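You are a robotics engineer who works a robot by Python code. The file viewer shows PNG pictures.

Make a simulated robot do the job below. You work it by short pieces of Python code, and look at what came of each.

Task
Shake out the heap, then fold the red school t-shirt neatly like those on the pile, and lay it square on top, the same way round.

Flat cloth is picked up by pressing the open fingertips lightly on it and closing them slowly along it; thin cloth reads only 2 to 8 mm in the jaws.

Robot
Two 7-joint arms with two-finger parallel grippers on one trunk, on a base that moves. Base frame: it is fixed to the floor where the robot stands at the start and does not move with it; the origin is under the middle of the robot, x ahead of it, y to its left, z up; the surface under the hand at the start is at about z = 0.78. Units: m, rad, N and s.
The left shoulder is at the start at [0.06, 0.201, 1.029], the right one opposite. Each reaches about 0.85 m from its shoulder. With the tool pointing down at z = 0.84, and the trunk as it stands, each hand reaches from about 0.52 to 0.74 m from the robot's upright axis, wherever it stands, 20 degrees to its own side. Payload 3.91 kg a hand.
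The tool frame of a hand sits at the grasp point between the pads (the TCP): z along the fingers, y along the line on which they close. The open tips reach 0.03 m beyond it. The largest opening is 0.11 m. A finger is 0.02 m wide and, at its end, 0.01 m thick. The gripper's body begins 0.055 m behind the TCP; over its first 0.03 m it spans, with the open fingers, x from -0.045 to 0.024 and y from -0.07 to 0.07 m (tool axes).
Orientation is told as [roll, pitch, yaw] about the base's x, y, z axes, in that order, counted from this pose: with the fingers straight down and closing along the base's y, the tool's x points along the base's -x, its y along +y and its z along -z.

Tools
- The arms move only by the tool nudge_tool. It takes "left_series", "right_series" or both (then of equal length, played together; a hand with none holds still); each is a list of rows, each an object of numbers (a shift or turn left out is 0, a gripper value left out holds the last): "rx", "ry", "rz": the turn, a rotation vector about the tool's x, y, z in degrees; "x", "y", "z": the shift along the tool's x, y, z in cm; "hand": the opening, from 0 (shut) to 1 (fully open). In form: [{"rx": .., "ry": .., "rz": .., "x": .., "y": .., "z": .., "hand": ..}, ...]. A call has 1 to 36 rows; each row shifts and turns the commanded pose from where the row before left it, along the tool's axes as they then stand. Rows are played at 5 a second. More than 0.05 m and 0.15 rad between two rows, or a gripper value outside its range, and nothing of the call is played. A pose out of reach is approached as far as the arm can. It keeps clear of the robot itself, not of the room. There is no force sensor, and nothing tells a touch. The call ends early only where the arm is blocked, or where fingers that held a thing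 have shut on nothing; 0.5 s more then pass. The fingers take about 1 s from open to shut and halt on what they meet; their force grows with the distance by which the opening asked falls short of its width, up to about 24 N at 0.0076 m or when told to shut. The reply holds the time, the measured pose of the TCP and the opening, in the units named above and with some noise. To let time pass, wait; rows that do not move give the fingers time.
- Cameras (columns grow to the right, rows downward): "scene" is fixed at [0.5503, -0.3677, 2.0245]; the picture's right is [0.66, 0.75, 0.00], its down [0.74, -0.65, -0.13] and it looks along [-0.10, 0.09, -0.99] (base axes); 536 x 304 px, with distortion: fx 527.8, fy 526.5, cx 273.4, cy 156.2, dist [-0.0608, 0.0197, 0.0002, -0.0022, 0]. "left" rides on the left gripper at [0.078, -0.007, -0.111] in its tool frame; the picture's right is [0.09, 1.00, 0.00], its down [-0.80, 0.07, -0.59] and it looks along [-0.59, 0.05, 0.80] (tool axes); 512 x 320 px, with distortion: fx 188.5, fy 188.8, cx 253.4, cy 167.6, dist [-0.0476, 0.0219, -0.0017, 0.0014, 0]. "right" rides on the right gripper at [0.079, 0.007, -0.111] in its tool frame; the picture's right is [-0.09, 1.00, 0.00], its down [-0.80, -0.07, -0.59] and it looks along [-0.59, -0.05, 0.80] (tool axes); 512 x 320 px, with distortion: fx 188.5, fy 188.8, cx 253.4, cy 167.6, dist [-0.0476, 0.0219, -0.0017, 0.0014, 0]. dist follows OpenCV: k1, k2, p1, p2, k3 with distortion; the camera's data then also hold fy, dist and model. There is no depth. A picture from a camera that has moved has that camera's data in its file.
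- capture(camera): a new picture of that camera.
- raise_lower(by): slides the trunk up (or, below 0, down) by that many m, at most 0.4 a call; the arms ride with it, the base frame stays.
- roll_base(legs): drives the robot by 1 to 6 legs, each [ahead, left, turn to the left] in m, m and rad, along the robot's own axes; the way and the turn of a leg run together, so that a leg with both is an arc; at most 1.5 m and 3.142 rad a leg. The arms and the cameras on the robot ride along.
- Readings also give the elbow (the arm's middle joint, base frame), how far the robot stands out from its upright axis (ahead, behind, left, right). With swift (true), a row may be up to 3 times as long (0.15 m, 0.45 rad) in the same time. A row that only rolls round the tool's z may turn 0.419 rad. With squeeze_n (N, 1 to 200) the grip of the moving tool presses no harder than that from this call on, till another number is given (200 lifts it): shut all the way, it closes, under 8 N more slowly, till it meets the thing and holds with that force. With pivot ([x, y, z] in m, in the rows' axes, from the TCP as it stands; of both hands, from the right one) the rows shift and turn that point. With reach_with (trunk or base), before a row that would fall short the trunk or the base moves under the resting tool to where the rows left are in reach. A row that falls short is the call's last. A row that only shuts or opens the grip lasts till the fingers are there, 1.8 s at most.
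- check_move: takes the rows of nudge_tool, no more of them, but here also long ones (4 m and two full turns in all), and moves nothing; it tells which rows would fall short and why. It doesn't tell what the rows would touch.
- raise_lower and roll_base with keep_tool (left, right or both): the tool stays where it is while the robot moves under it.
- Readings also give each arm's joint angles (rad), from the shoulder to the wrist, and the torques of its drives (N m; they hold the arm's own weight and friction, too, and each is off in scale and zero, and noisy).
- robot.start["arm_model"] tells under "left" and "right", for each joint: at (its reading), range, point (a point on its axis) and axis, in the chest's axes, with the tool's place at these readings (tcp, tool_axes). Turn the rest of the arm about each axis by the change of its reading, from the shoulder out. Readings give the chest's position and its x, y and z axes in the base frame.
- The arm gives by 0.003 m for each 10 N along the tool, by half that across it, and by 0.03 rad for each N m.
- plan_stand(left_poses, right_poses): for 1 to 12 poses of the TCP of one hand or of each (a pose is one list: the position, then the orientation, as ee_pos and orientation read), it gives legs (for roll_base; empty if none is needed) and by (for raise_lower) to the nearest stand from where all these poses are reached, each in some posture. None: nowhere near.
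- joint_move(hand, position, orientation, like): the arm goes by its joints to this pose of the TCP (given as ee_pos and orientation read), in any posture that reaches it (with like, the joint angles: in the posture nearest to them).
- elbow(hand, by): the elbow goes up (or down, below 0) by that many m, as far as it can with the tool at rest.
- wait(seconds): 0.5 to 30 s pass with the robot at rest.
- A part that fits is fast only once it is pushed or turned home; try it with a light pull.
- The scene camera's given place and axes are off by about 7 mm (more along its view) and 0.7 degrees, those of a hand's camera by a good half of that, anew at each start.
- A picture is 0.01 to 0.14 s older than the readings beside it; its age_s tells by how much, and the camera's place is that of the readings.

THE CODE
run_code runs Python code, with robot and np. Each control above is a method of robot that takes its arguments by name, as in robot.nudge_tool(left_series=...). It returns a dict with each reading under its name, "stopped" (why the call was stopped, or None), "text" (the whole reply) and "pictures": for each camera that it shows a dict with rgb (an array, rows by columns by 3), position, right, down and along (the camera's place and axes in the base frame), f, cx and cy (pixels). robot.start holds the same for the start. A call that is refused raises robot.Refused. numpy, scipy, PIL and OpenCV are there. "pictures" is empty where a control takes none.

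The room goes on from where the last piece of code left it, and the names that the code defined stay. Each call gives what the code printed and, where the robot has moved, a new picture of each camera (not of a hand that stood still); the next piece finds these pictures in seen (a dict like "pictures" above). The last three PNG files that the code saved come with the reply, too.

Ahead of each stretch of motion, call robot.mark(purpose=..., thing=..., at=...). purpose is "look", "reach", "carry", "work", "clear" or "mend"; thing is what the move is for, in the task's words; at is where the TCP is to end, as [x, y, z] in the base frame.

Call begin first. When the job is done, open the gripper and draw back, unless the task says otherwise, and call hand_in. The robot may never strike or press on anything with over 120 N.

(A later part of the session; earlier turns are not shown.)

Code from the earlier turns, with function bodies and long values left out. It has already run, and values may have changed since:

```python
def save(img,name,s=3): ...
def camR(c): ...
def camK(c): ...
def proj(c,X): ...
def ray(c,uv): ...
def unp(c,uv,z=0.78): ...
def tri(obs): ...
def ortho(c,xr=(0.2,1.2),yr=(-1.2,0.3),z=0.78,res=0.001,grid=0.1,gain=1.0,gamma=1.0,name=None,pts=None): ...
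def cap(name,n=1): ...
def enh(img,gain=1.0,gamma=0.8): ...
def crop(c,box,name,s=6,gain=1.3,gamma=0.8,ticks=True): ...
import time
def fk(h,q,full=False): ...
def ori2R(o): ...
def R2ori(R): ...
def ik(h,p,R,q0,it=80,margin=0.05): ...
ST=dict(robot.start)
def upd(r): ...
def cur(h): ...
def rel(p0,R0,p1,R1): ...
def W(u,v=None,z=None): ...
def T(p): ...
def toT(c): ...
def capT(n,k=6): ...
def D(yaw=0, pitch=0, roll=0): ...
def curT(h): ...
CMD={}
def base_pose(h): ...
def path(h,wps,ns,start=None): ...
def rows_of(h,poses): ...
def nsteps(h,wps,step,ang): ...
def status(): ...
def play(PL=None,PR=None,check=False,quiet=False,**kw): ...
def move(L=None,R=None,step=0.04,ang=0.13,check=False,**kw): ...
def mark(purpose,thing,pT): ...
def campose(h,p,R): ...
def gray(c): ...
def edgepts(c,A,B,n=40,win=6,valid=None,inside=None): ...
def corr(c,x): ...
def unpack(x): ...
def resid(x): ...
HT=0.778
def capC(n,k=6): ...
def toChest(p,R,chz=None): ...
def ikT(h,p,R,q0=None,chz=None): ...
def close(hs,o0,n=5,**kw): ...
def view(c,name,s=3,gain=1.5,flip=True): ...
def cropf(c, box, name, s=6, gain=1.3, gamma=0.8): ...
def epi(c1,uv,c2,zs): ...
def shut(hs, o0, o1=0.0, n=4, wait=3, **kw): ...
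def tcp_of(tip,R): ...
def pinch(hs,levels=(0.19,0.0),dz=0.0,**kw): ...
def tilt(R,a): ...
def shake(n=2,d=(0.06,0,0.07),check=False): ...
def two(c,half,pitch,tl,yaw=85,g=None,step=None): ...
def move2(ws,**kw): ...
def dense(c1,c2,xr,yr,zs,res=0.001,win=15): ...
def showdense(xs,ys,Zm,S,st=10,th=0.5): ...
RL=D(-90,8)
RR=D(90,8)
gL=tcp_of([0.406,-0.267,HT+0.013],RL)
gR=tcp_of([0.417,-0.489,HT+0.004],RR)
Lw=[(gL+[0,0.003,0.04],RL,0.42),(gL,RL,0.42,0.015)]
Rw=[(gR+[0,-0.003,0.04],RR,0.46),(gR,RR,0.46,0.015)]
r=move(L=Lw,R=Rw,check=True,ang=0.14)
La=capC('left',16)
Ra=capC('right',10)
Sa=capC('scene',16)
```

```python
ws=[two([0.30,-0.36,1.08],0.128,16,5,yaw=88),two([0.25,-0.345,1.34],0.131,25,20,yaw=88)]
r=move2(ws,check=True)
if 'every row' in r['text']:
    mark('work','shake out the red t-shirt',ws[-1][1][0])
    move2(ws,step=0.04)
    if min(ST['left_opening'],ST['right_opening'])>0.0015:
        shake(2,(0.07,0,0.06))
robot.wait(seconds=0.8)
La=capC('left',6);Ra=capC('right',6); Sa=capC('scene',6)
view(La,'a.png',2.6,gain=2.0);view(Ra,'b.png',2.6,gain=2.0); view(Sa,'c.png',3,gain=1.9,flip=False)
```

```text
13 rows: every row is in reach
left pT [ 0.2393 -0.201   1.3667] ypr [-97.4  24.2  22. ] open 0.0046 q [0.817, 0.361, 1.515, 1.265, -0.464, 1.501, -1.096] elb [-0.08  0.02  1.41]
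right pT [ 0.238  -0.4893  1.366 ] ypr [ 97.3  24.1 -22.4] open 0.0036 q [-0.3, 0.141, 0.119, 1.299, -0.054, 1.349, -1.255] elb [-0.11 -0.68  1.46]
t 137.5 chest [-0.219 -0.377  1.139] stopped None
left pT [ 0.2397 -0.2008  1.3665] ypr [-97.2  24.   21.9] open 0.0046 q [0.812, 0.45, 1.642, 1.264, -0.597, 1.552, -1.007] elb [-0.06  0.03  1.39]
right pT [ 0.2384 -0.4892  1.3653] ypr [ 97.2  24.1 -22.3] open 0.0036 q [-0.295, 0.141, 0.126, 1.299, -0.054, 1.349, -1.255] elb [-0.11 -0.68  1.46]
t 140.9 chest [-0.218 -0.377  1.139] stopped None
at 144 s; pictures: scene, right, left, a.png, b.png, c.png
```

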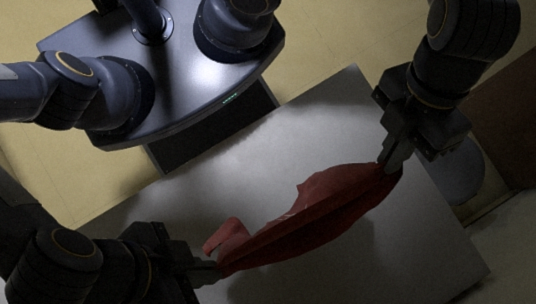

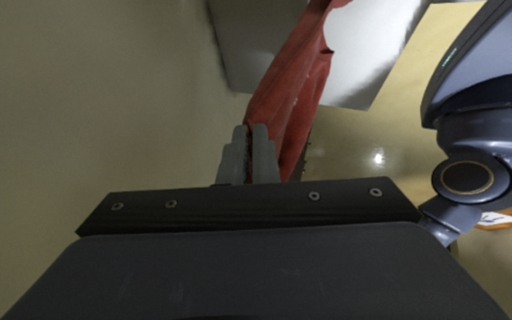

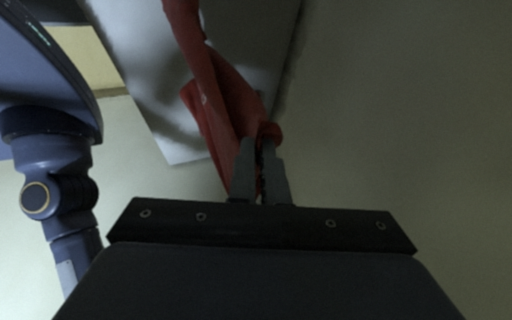

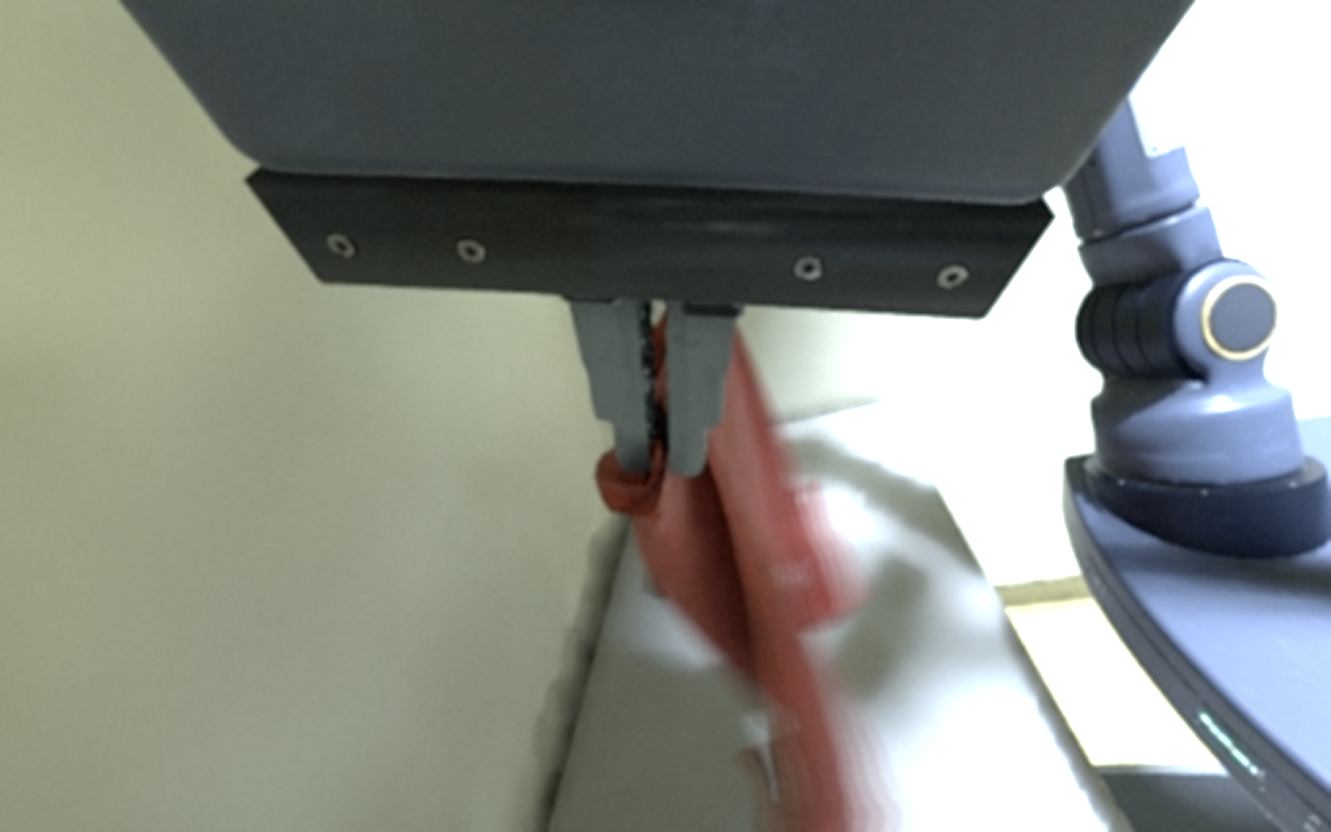

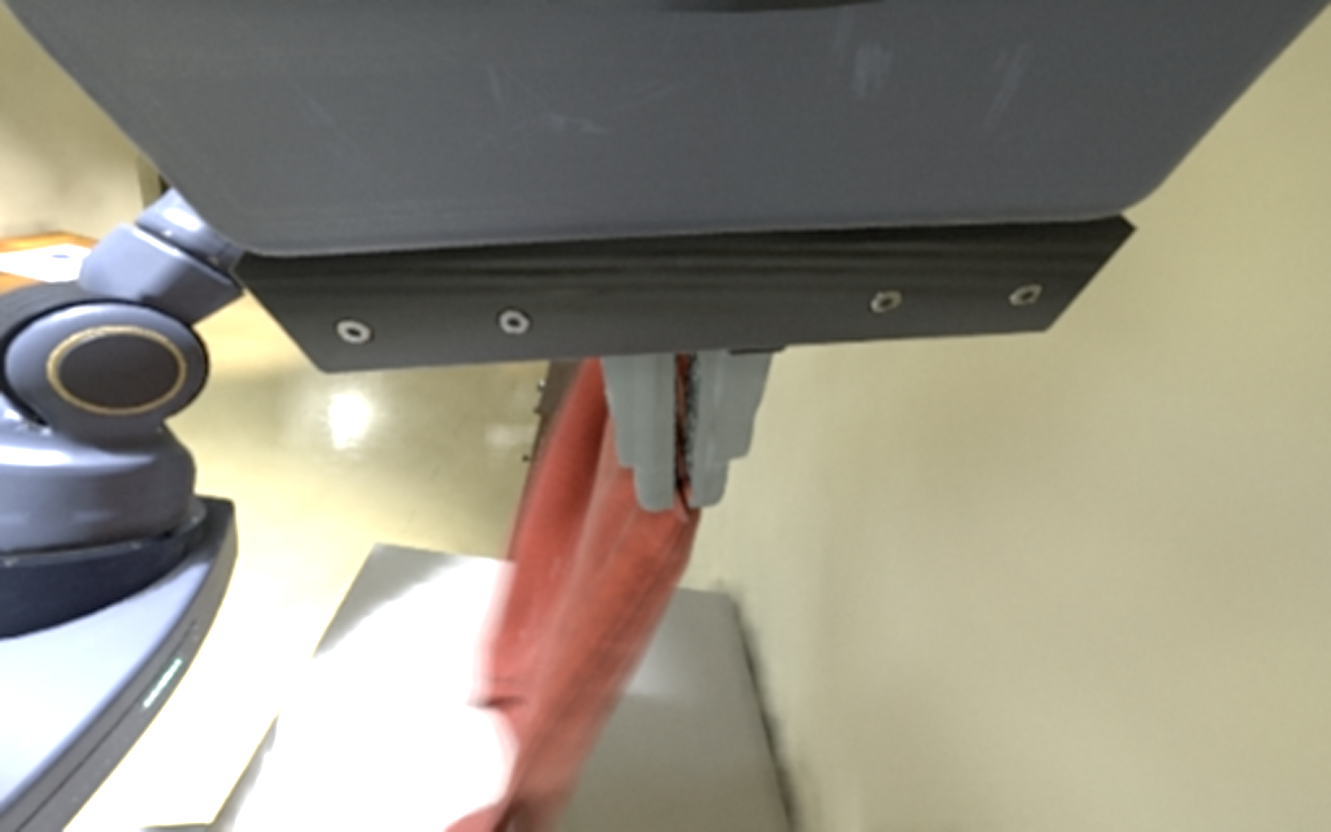

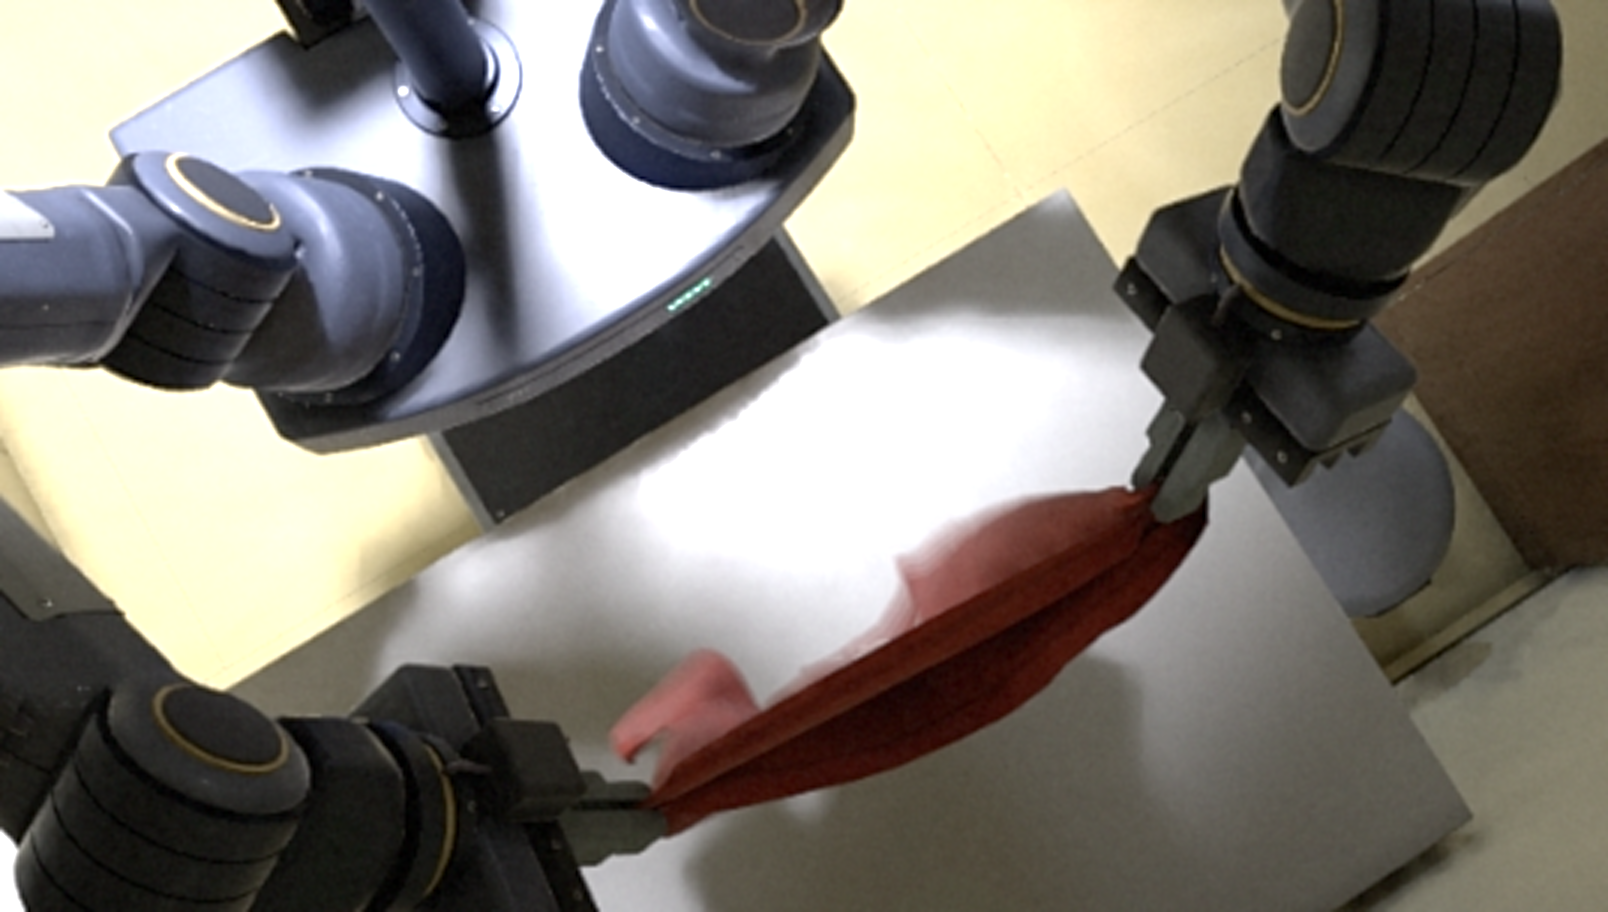

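```python
time.sleep(2.5)
La=capC('left',3);Ra=capC('right',3); Sa=capC('scene',4)
cropf(La,(130,0,330,205),'a.png',5,gain=2.2);cropf(Ra,(200,0,400,190),'b.png',5,gain=2.0); crop(Sa,(170,130,430,304),'c.png',5.5,gain=2.4)
```

```text
at 147 s; pictures: a.png, b.png, c.png
```

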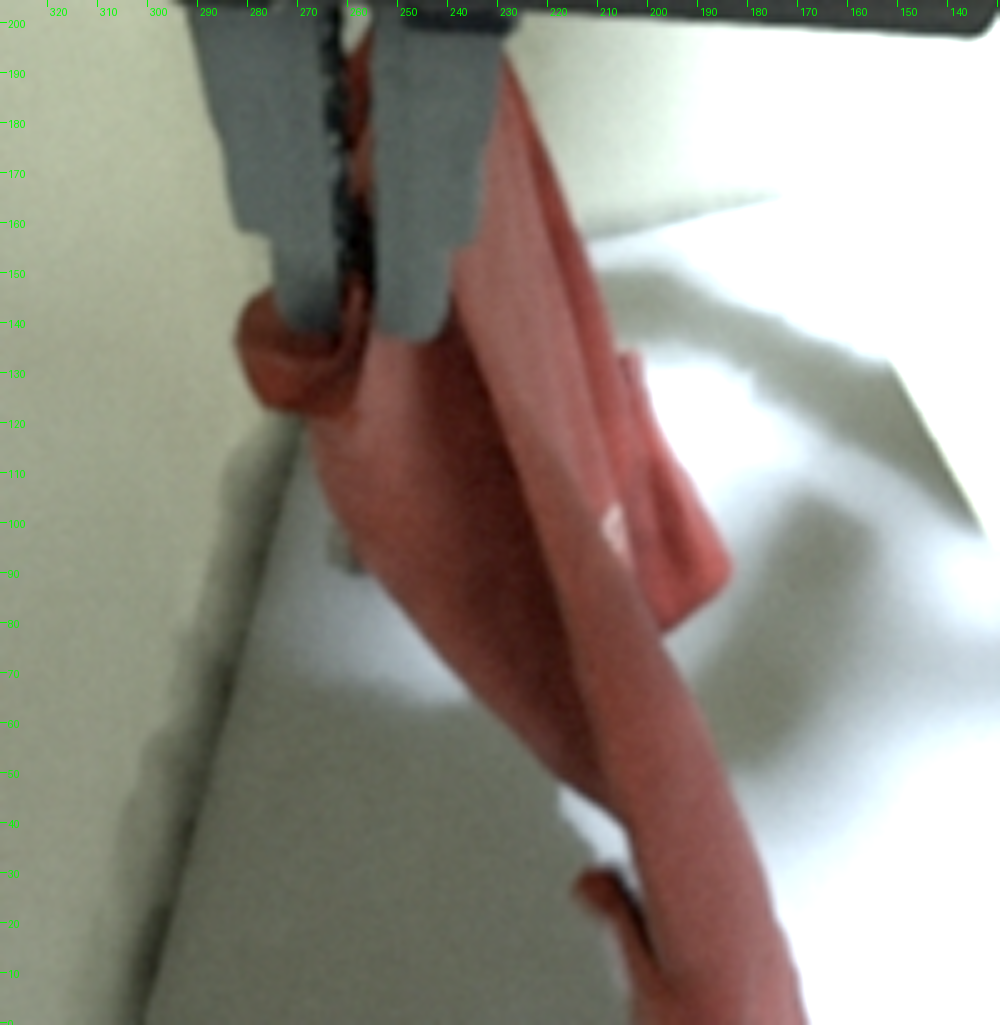

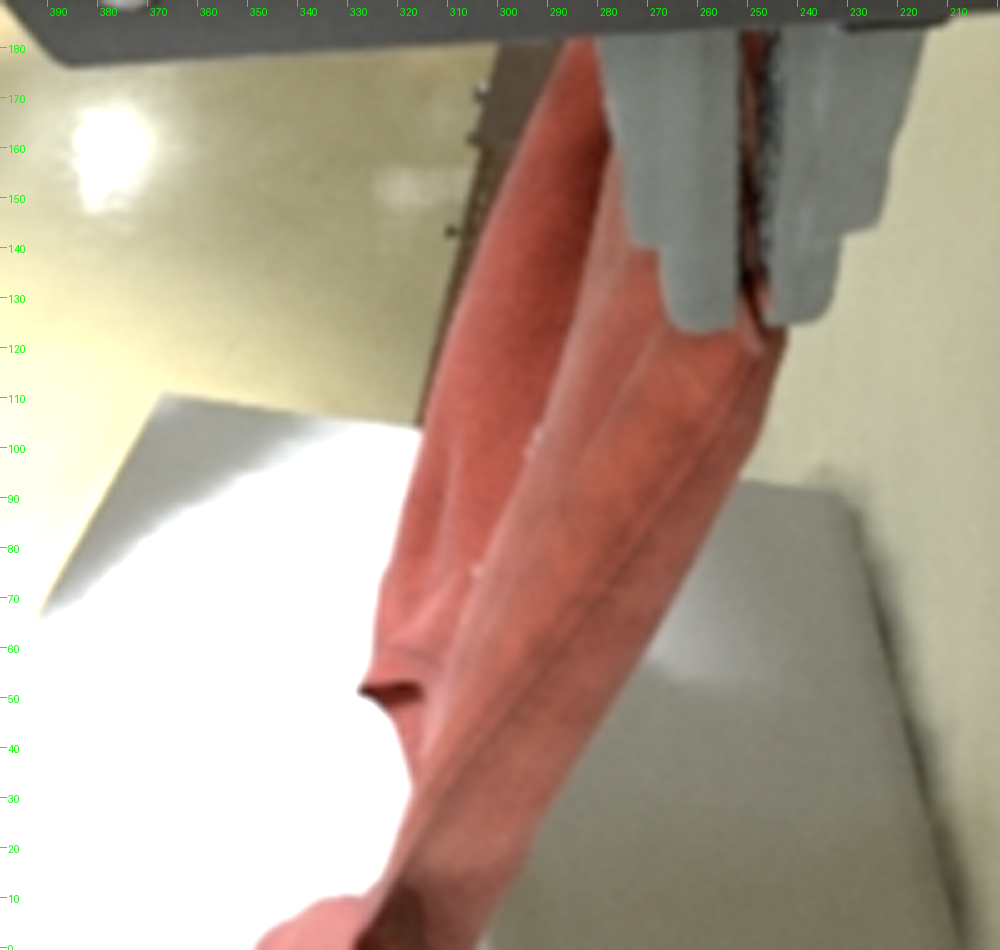

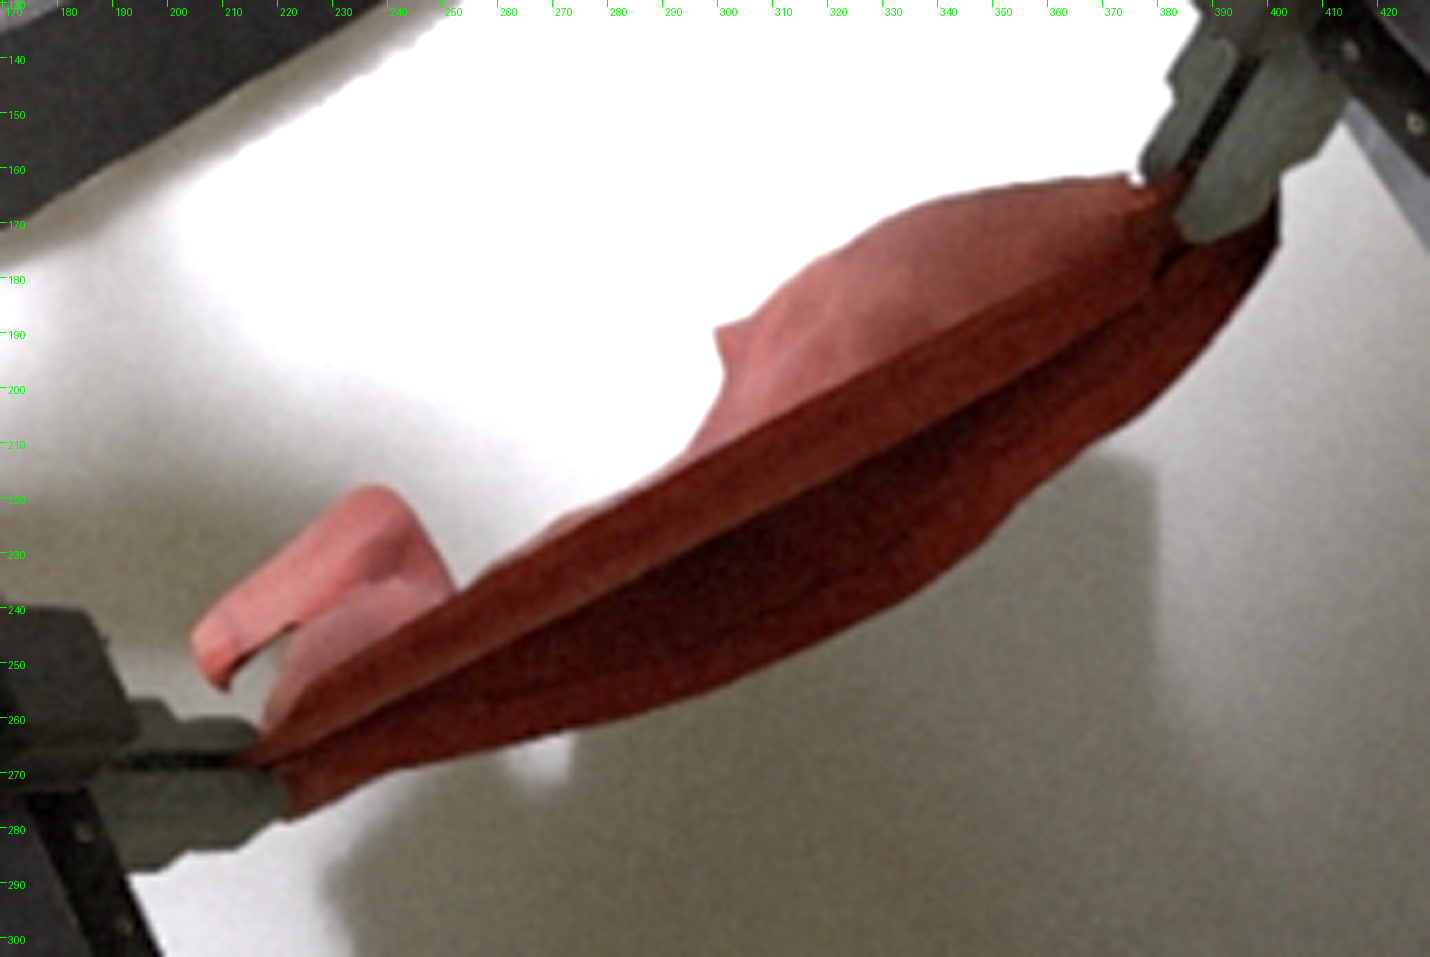

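```python
cv=-0.325; hf=0.131
ws=[two([0.53,cv,1.29],hf,22,42,yaw=88),two([0.51,cv,1.235],hf,22,42,yaw=88),two([0.21,cv,0.92],hf,18,30,yaw=88)]
r=move2(ws,check=True)
for w in two([0.04+0.09,cv,0.797],hf,15,30,yaw=88): print(w[0])
print(ikT('left',*two([0.13,cv,0.797],hf,15,30,yaw=88)[0][:2]))
```

```text
20 rows: every row is in reach
[ 0.1153 -0.1862  0.822 ]
[ 0.1153 -0.4638  0.822 ]
(array([ 1.2531,  1.3227,  0.7336,  2.4182, -2.7881,  0.8522,  0.022 ]), np.float64(3.6299887634176177e-06))
at 150 s; pictures: scene
```

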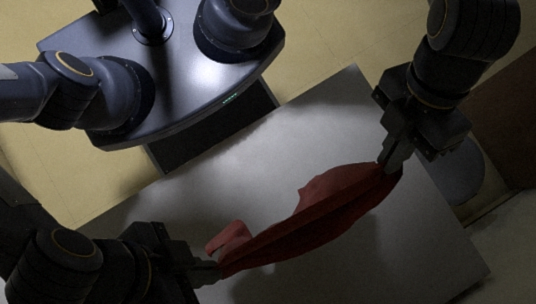

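```python
mark('work','spread the red t-shirt print down',[0.04,cv-hf,0.82])
move2(ws,step=0.04)
r=upd(robot.roll_base(legs=[[-0.085,0,0]])); CMD.clear(); status()
La=capC('left',4);Ra=capC('right',4); Sa=capC('scene',8)
view(La,'a.png',2.5,gain=1.6);view(Ra,'b.png',2.5,gain=1.6); ortho(Sa,xr=(-0.05,0.62),yr=(-0.7,0.0),z=HT+.005,res=0.0006,grid=0.05,gain=1.8,name='c.png')
```

```text
left pT [ 0.194  -0.1847  0.9457] ypr [-97.8  16.5  31.6] open 0.0043 q [1.033, 0.794, 0.965, 2.323, -2.07, 0.485, -0.113] elb [-0.04  0.1   1.29]
right pT [ 0.1949 -0.4655  0.9447] ypr [ 97.6  16.6 -31.6] open 0.0036 q [-0.344, 0.674, -0.227, 2.327, -0.152, -0.358, -1.353] elb [ 0.04 -0.6   1.41]
t 154.5 chest [-0.218 -0.376  1.139] stopped None
left pT [ 0.113  -0.1847  0.9452] ypr [-97.7  16.5  31.4] open 0.0043 q [1.03, 0.792, 0.963, 2.318, -2.059, 0.48, -0.122] elb [-0.12  0.1   1.29]
right pT [ 0.1135 -0.4652  0.9436] ypr [ 97.5  16.6 -31.4] open 0.0036 q [-0.342, 0.675, -0.225, 2.323, -0.152, -0.353, -1.351] elb [-0.04 -0.6   1.41]
t 155.7 chest [-0.3   -0.377  1.138] stopped None
at 156 s; pictures: scene, right, left, a.png, b.png, c.png
```

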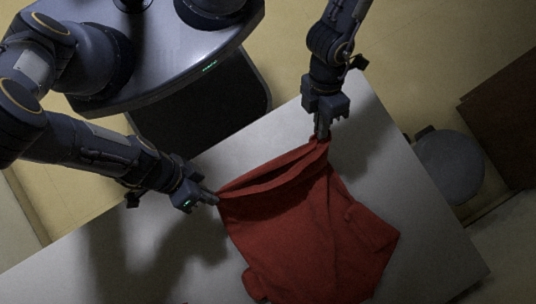

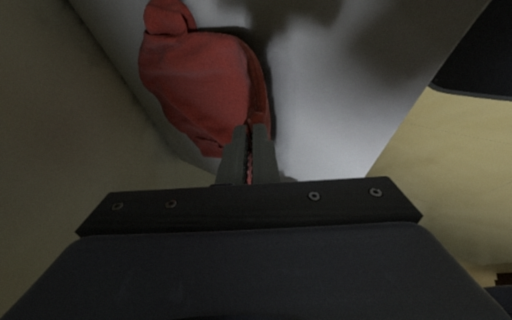

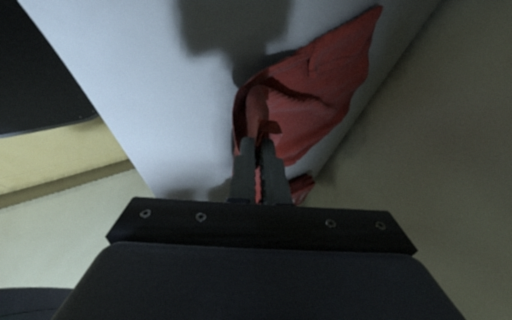

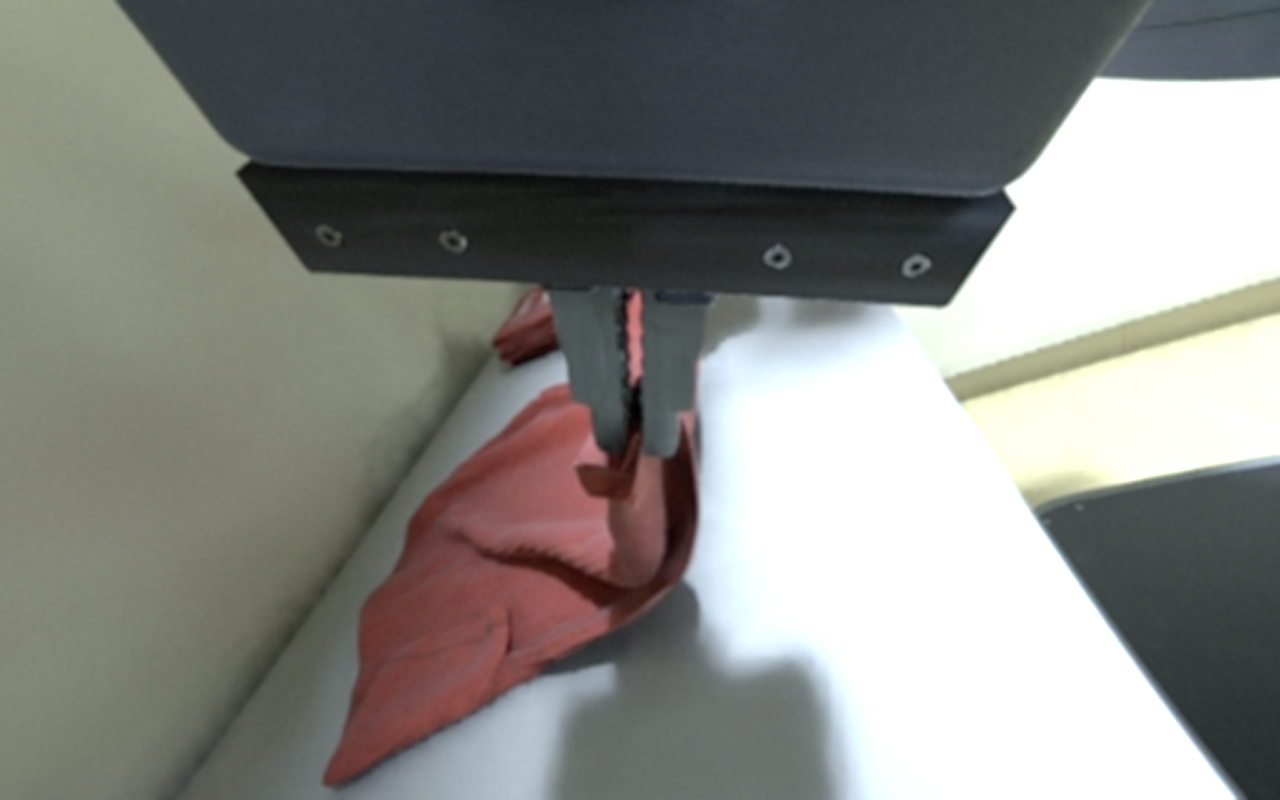

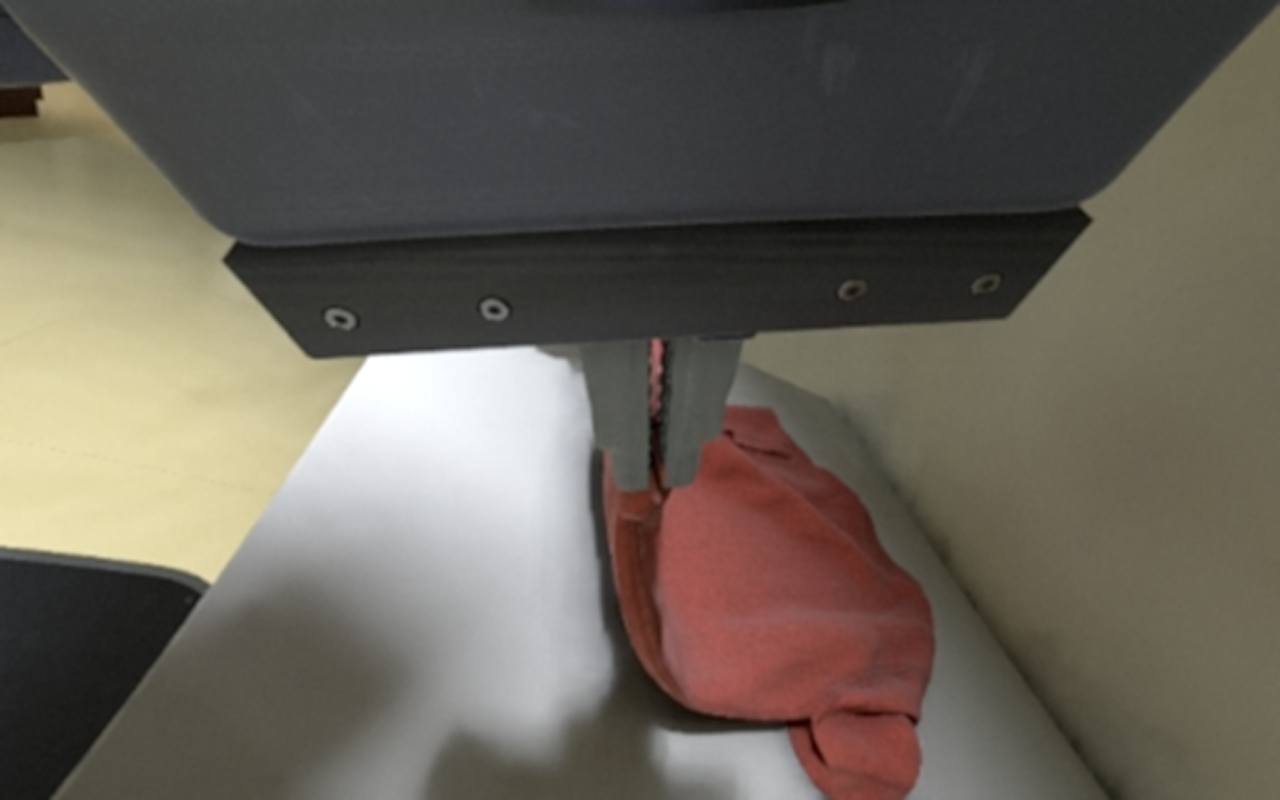

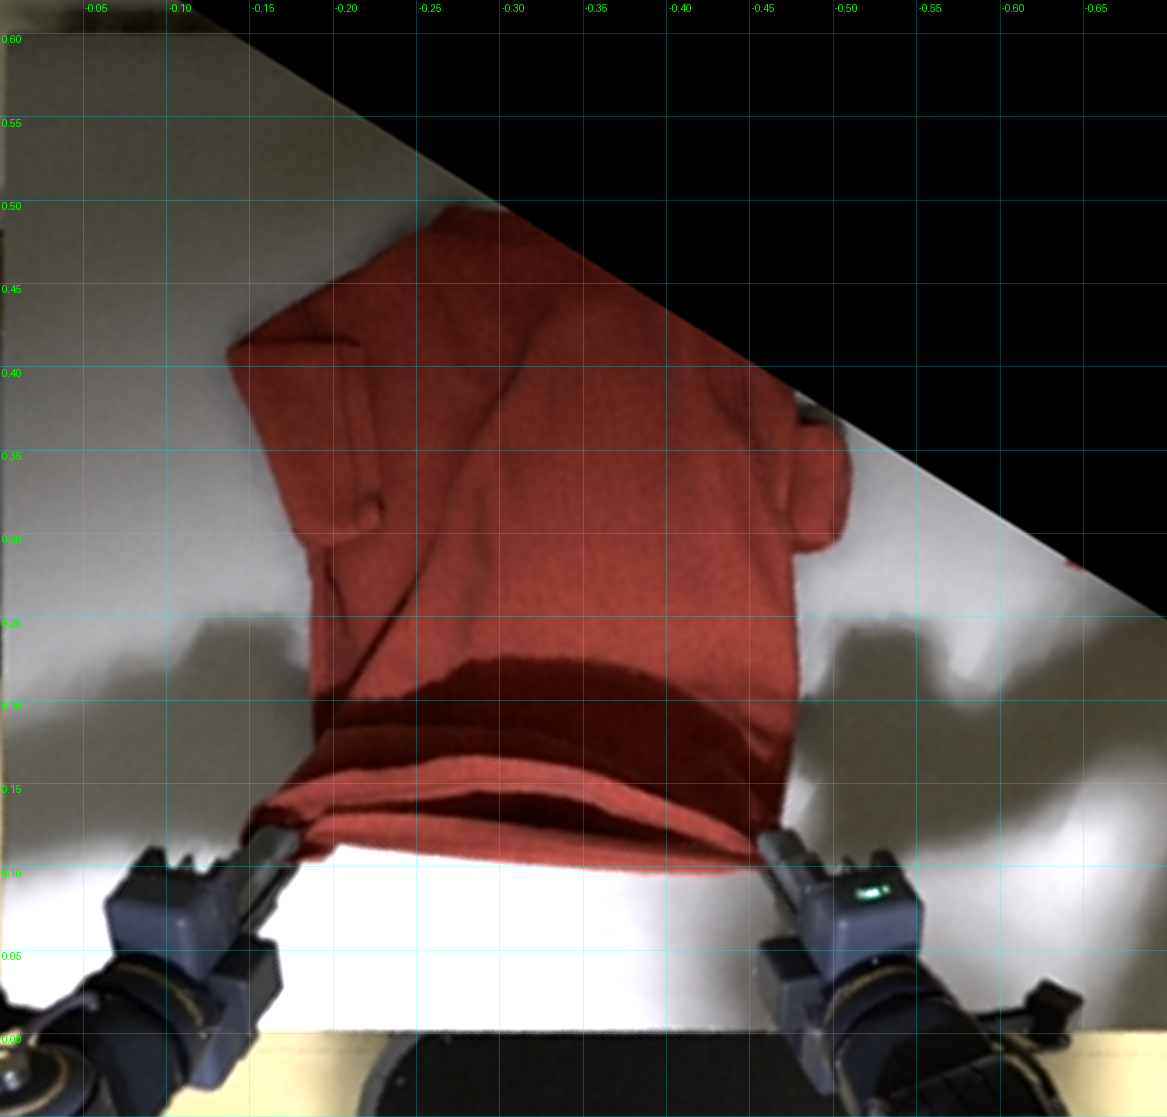

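```python
ws=[two([0.075,cv,0.85],hf,16,33,yaw=88),two([0.045,cv,0.797],hf,14,35,yaw=88)]
r=move2(ws,check=True)
if 'every row' in r['text']:
    move2(ws,step=0.03)
La=capC('left',4);Ra=capC('right',4); Sa=capC('scene',8)
view(La,'a.png',2.5,gain=1.6);view(Ra,'b.png',2.5,gain=1.6); ortho(Sa,xr=(-0.05,0.62),yr=(-0.7,0.0),z=HT+.005,res=0.0006,grid=0.05,gain=1.8,name='c.png')
```

```text
5 rows: left hand would fall short: row 5 (row 5: the arm would meet the robot's body; short by 0.007 m and 0.0 rad; the last pose is in reach with the trunk moved by -0.05 m; with reach_with the robot looks for a place from which the rows are in reach)
right hand would fall short: row 5 (row 5: the arm would meet the robot's body; short by 0.009 m and 0.0 rad; the last pose is in reach with the trunk moved by -0.05 m; with reach_with the robot looks for a place from which the rows are in reach)
at 156 s; pictures: scene, a.png, b.png, c.png
```

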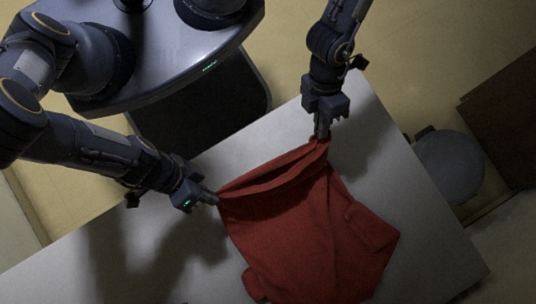

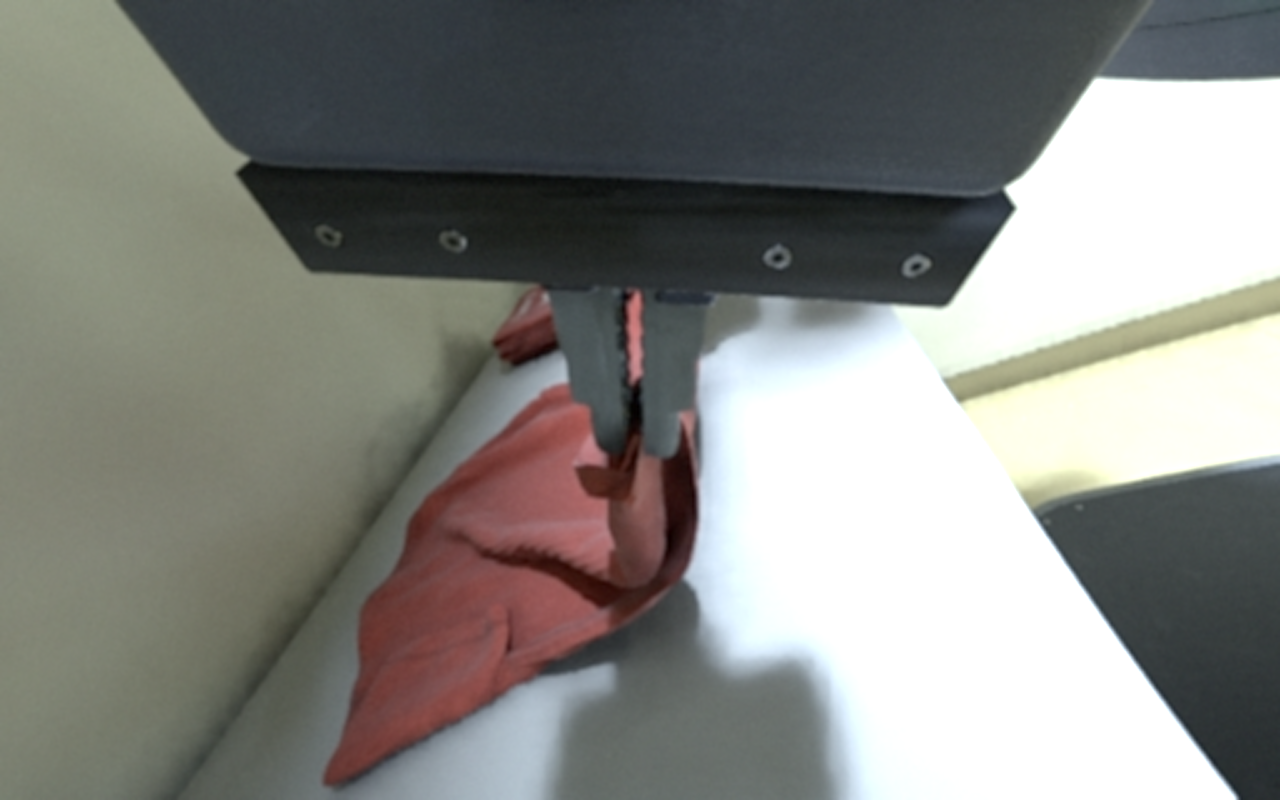

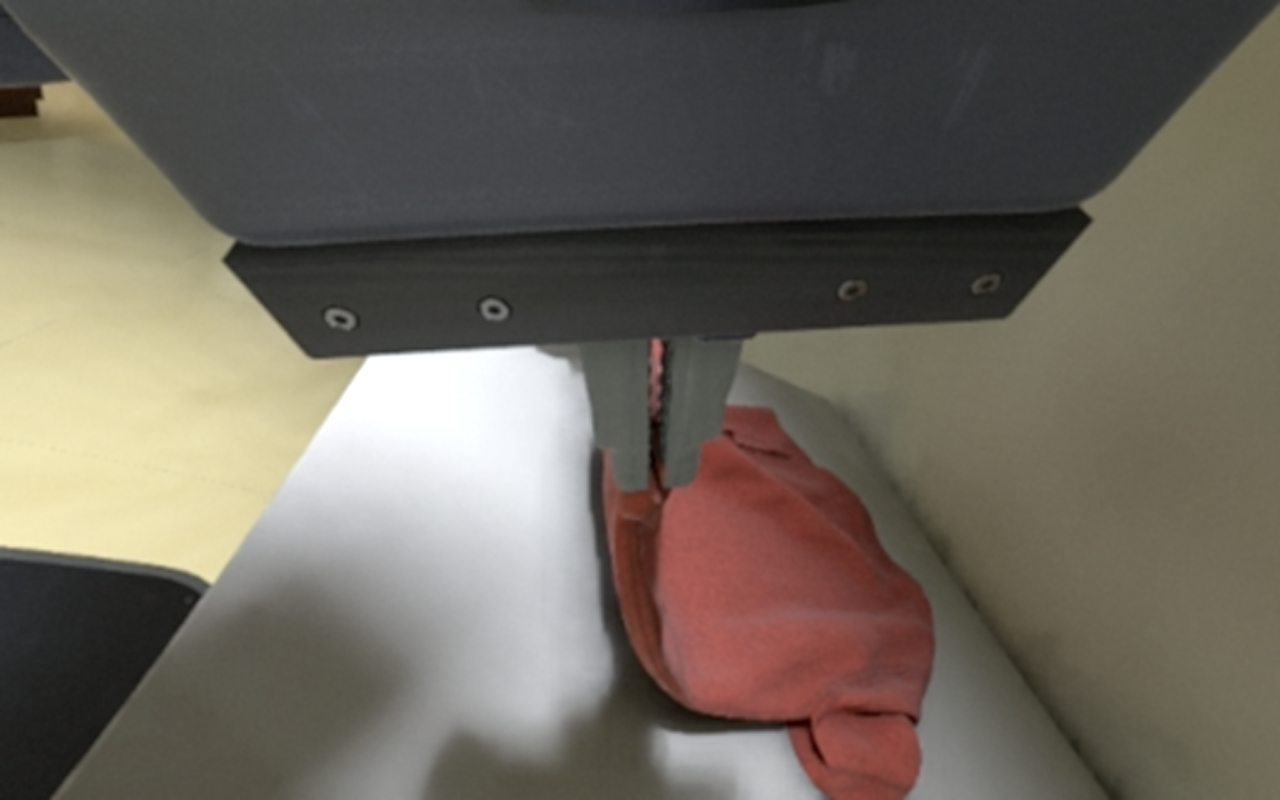

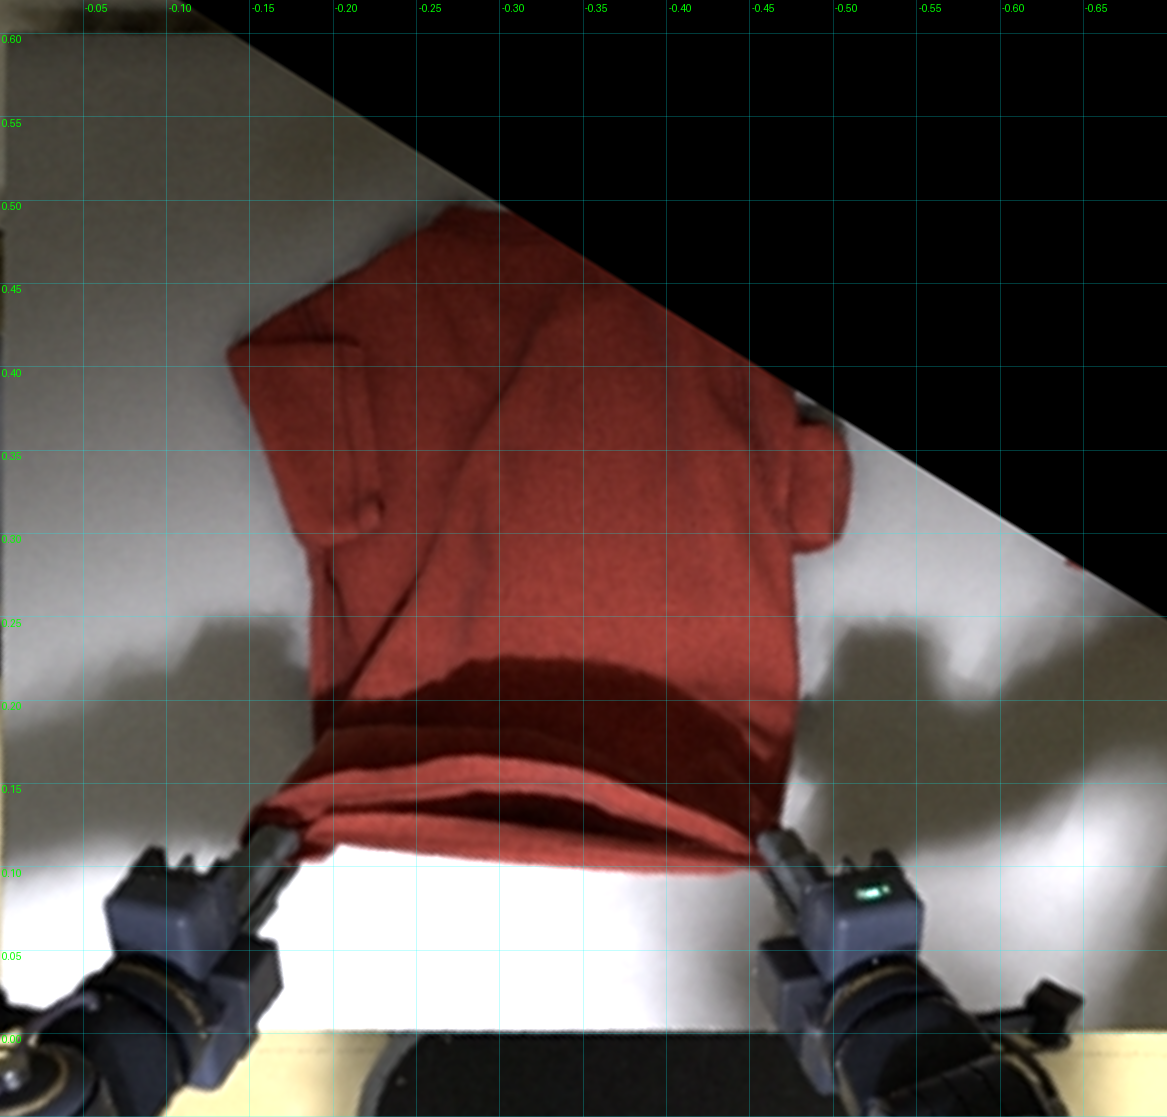

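```python
r=upd(robot.raise_lower(by=-0.06)); CMD.clear(); status()
ws=[two([0.07,cv,0.825],hf,15,32,yaw=88),two([0.047,cv,0.797],hf,14,32,yaw=88)]
r=move2(ws,check=True)
if 'every row' in r['text']:
    move2(ws,step=0.025)
La=capC('left',4);Ra=capC('right',4); Sa=capC('scene',8)
view(La,'a.png',2.5,gain=1.6);view(Ra,'b.png',2.5,gain=1.6); ortho(Sa,xr=(-0.05,0.62),yr=(-0.7,0.0),z=HT+.005,res=0.0006,grid=0.05,gain=1.8,name='c.png')
```

```text
left pT [ 0.1109 -0.185   0.8863] ypr [-97.8  16.4  31.5] open 0.0043 q [1.03, 0.794, 0.965, 2.32, -2.066, 0.485, -0.117] elb [-0.12  0.1   1.23]
right pT [ 0.1115 -0.4652  0.885 ] ypr [ 97.6  16.6 -31.6] open 0.0036 q [-0.344, 0.675, -0.225, 2.325, -0.152, -0.356, -1.353] elb [-0.04 -0.6   1.35]
t 157.6 chest [-0.302 -0.377  1.079] stopped None
3 rows: every row is in reach
left pT [ 0.0307 -0.1868  0.8221] ypr [-95.9  13.   33.1] open 0.0043 q [1.216, 1.147, 0.862, 2.546, -2.67, 0.88, 0.101] elb [-0.14  0.14  1.11]
right pT [ 0.0309 -0.4633  0.8211] ypr [ 96.1  12.7 -32.7] open 0.0036 q [-0.456, 1.026, -0.26, 2.52, 0.03, -0.887, -1.356] elb [ 0.02 -0.52  1.29]
t 159.1 chest [-0.302 -0.376  1.079] stopped None
at 159 s; pictures: scene, right, left, a.png, b.png, c.png
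```

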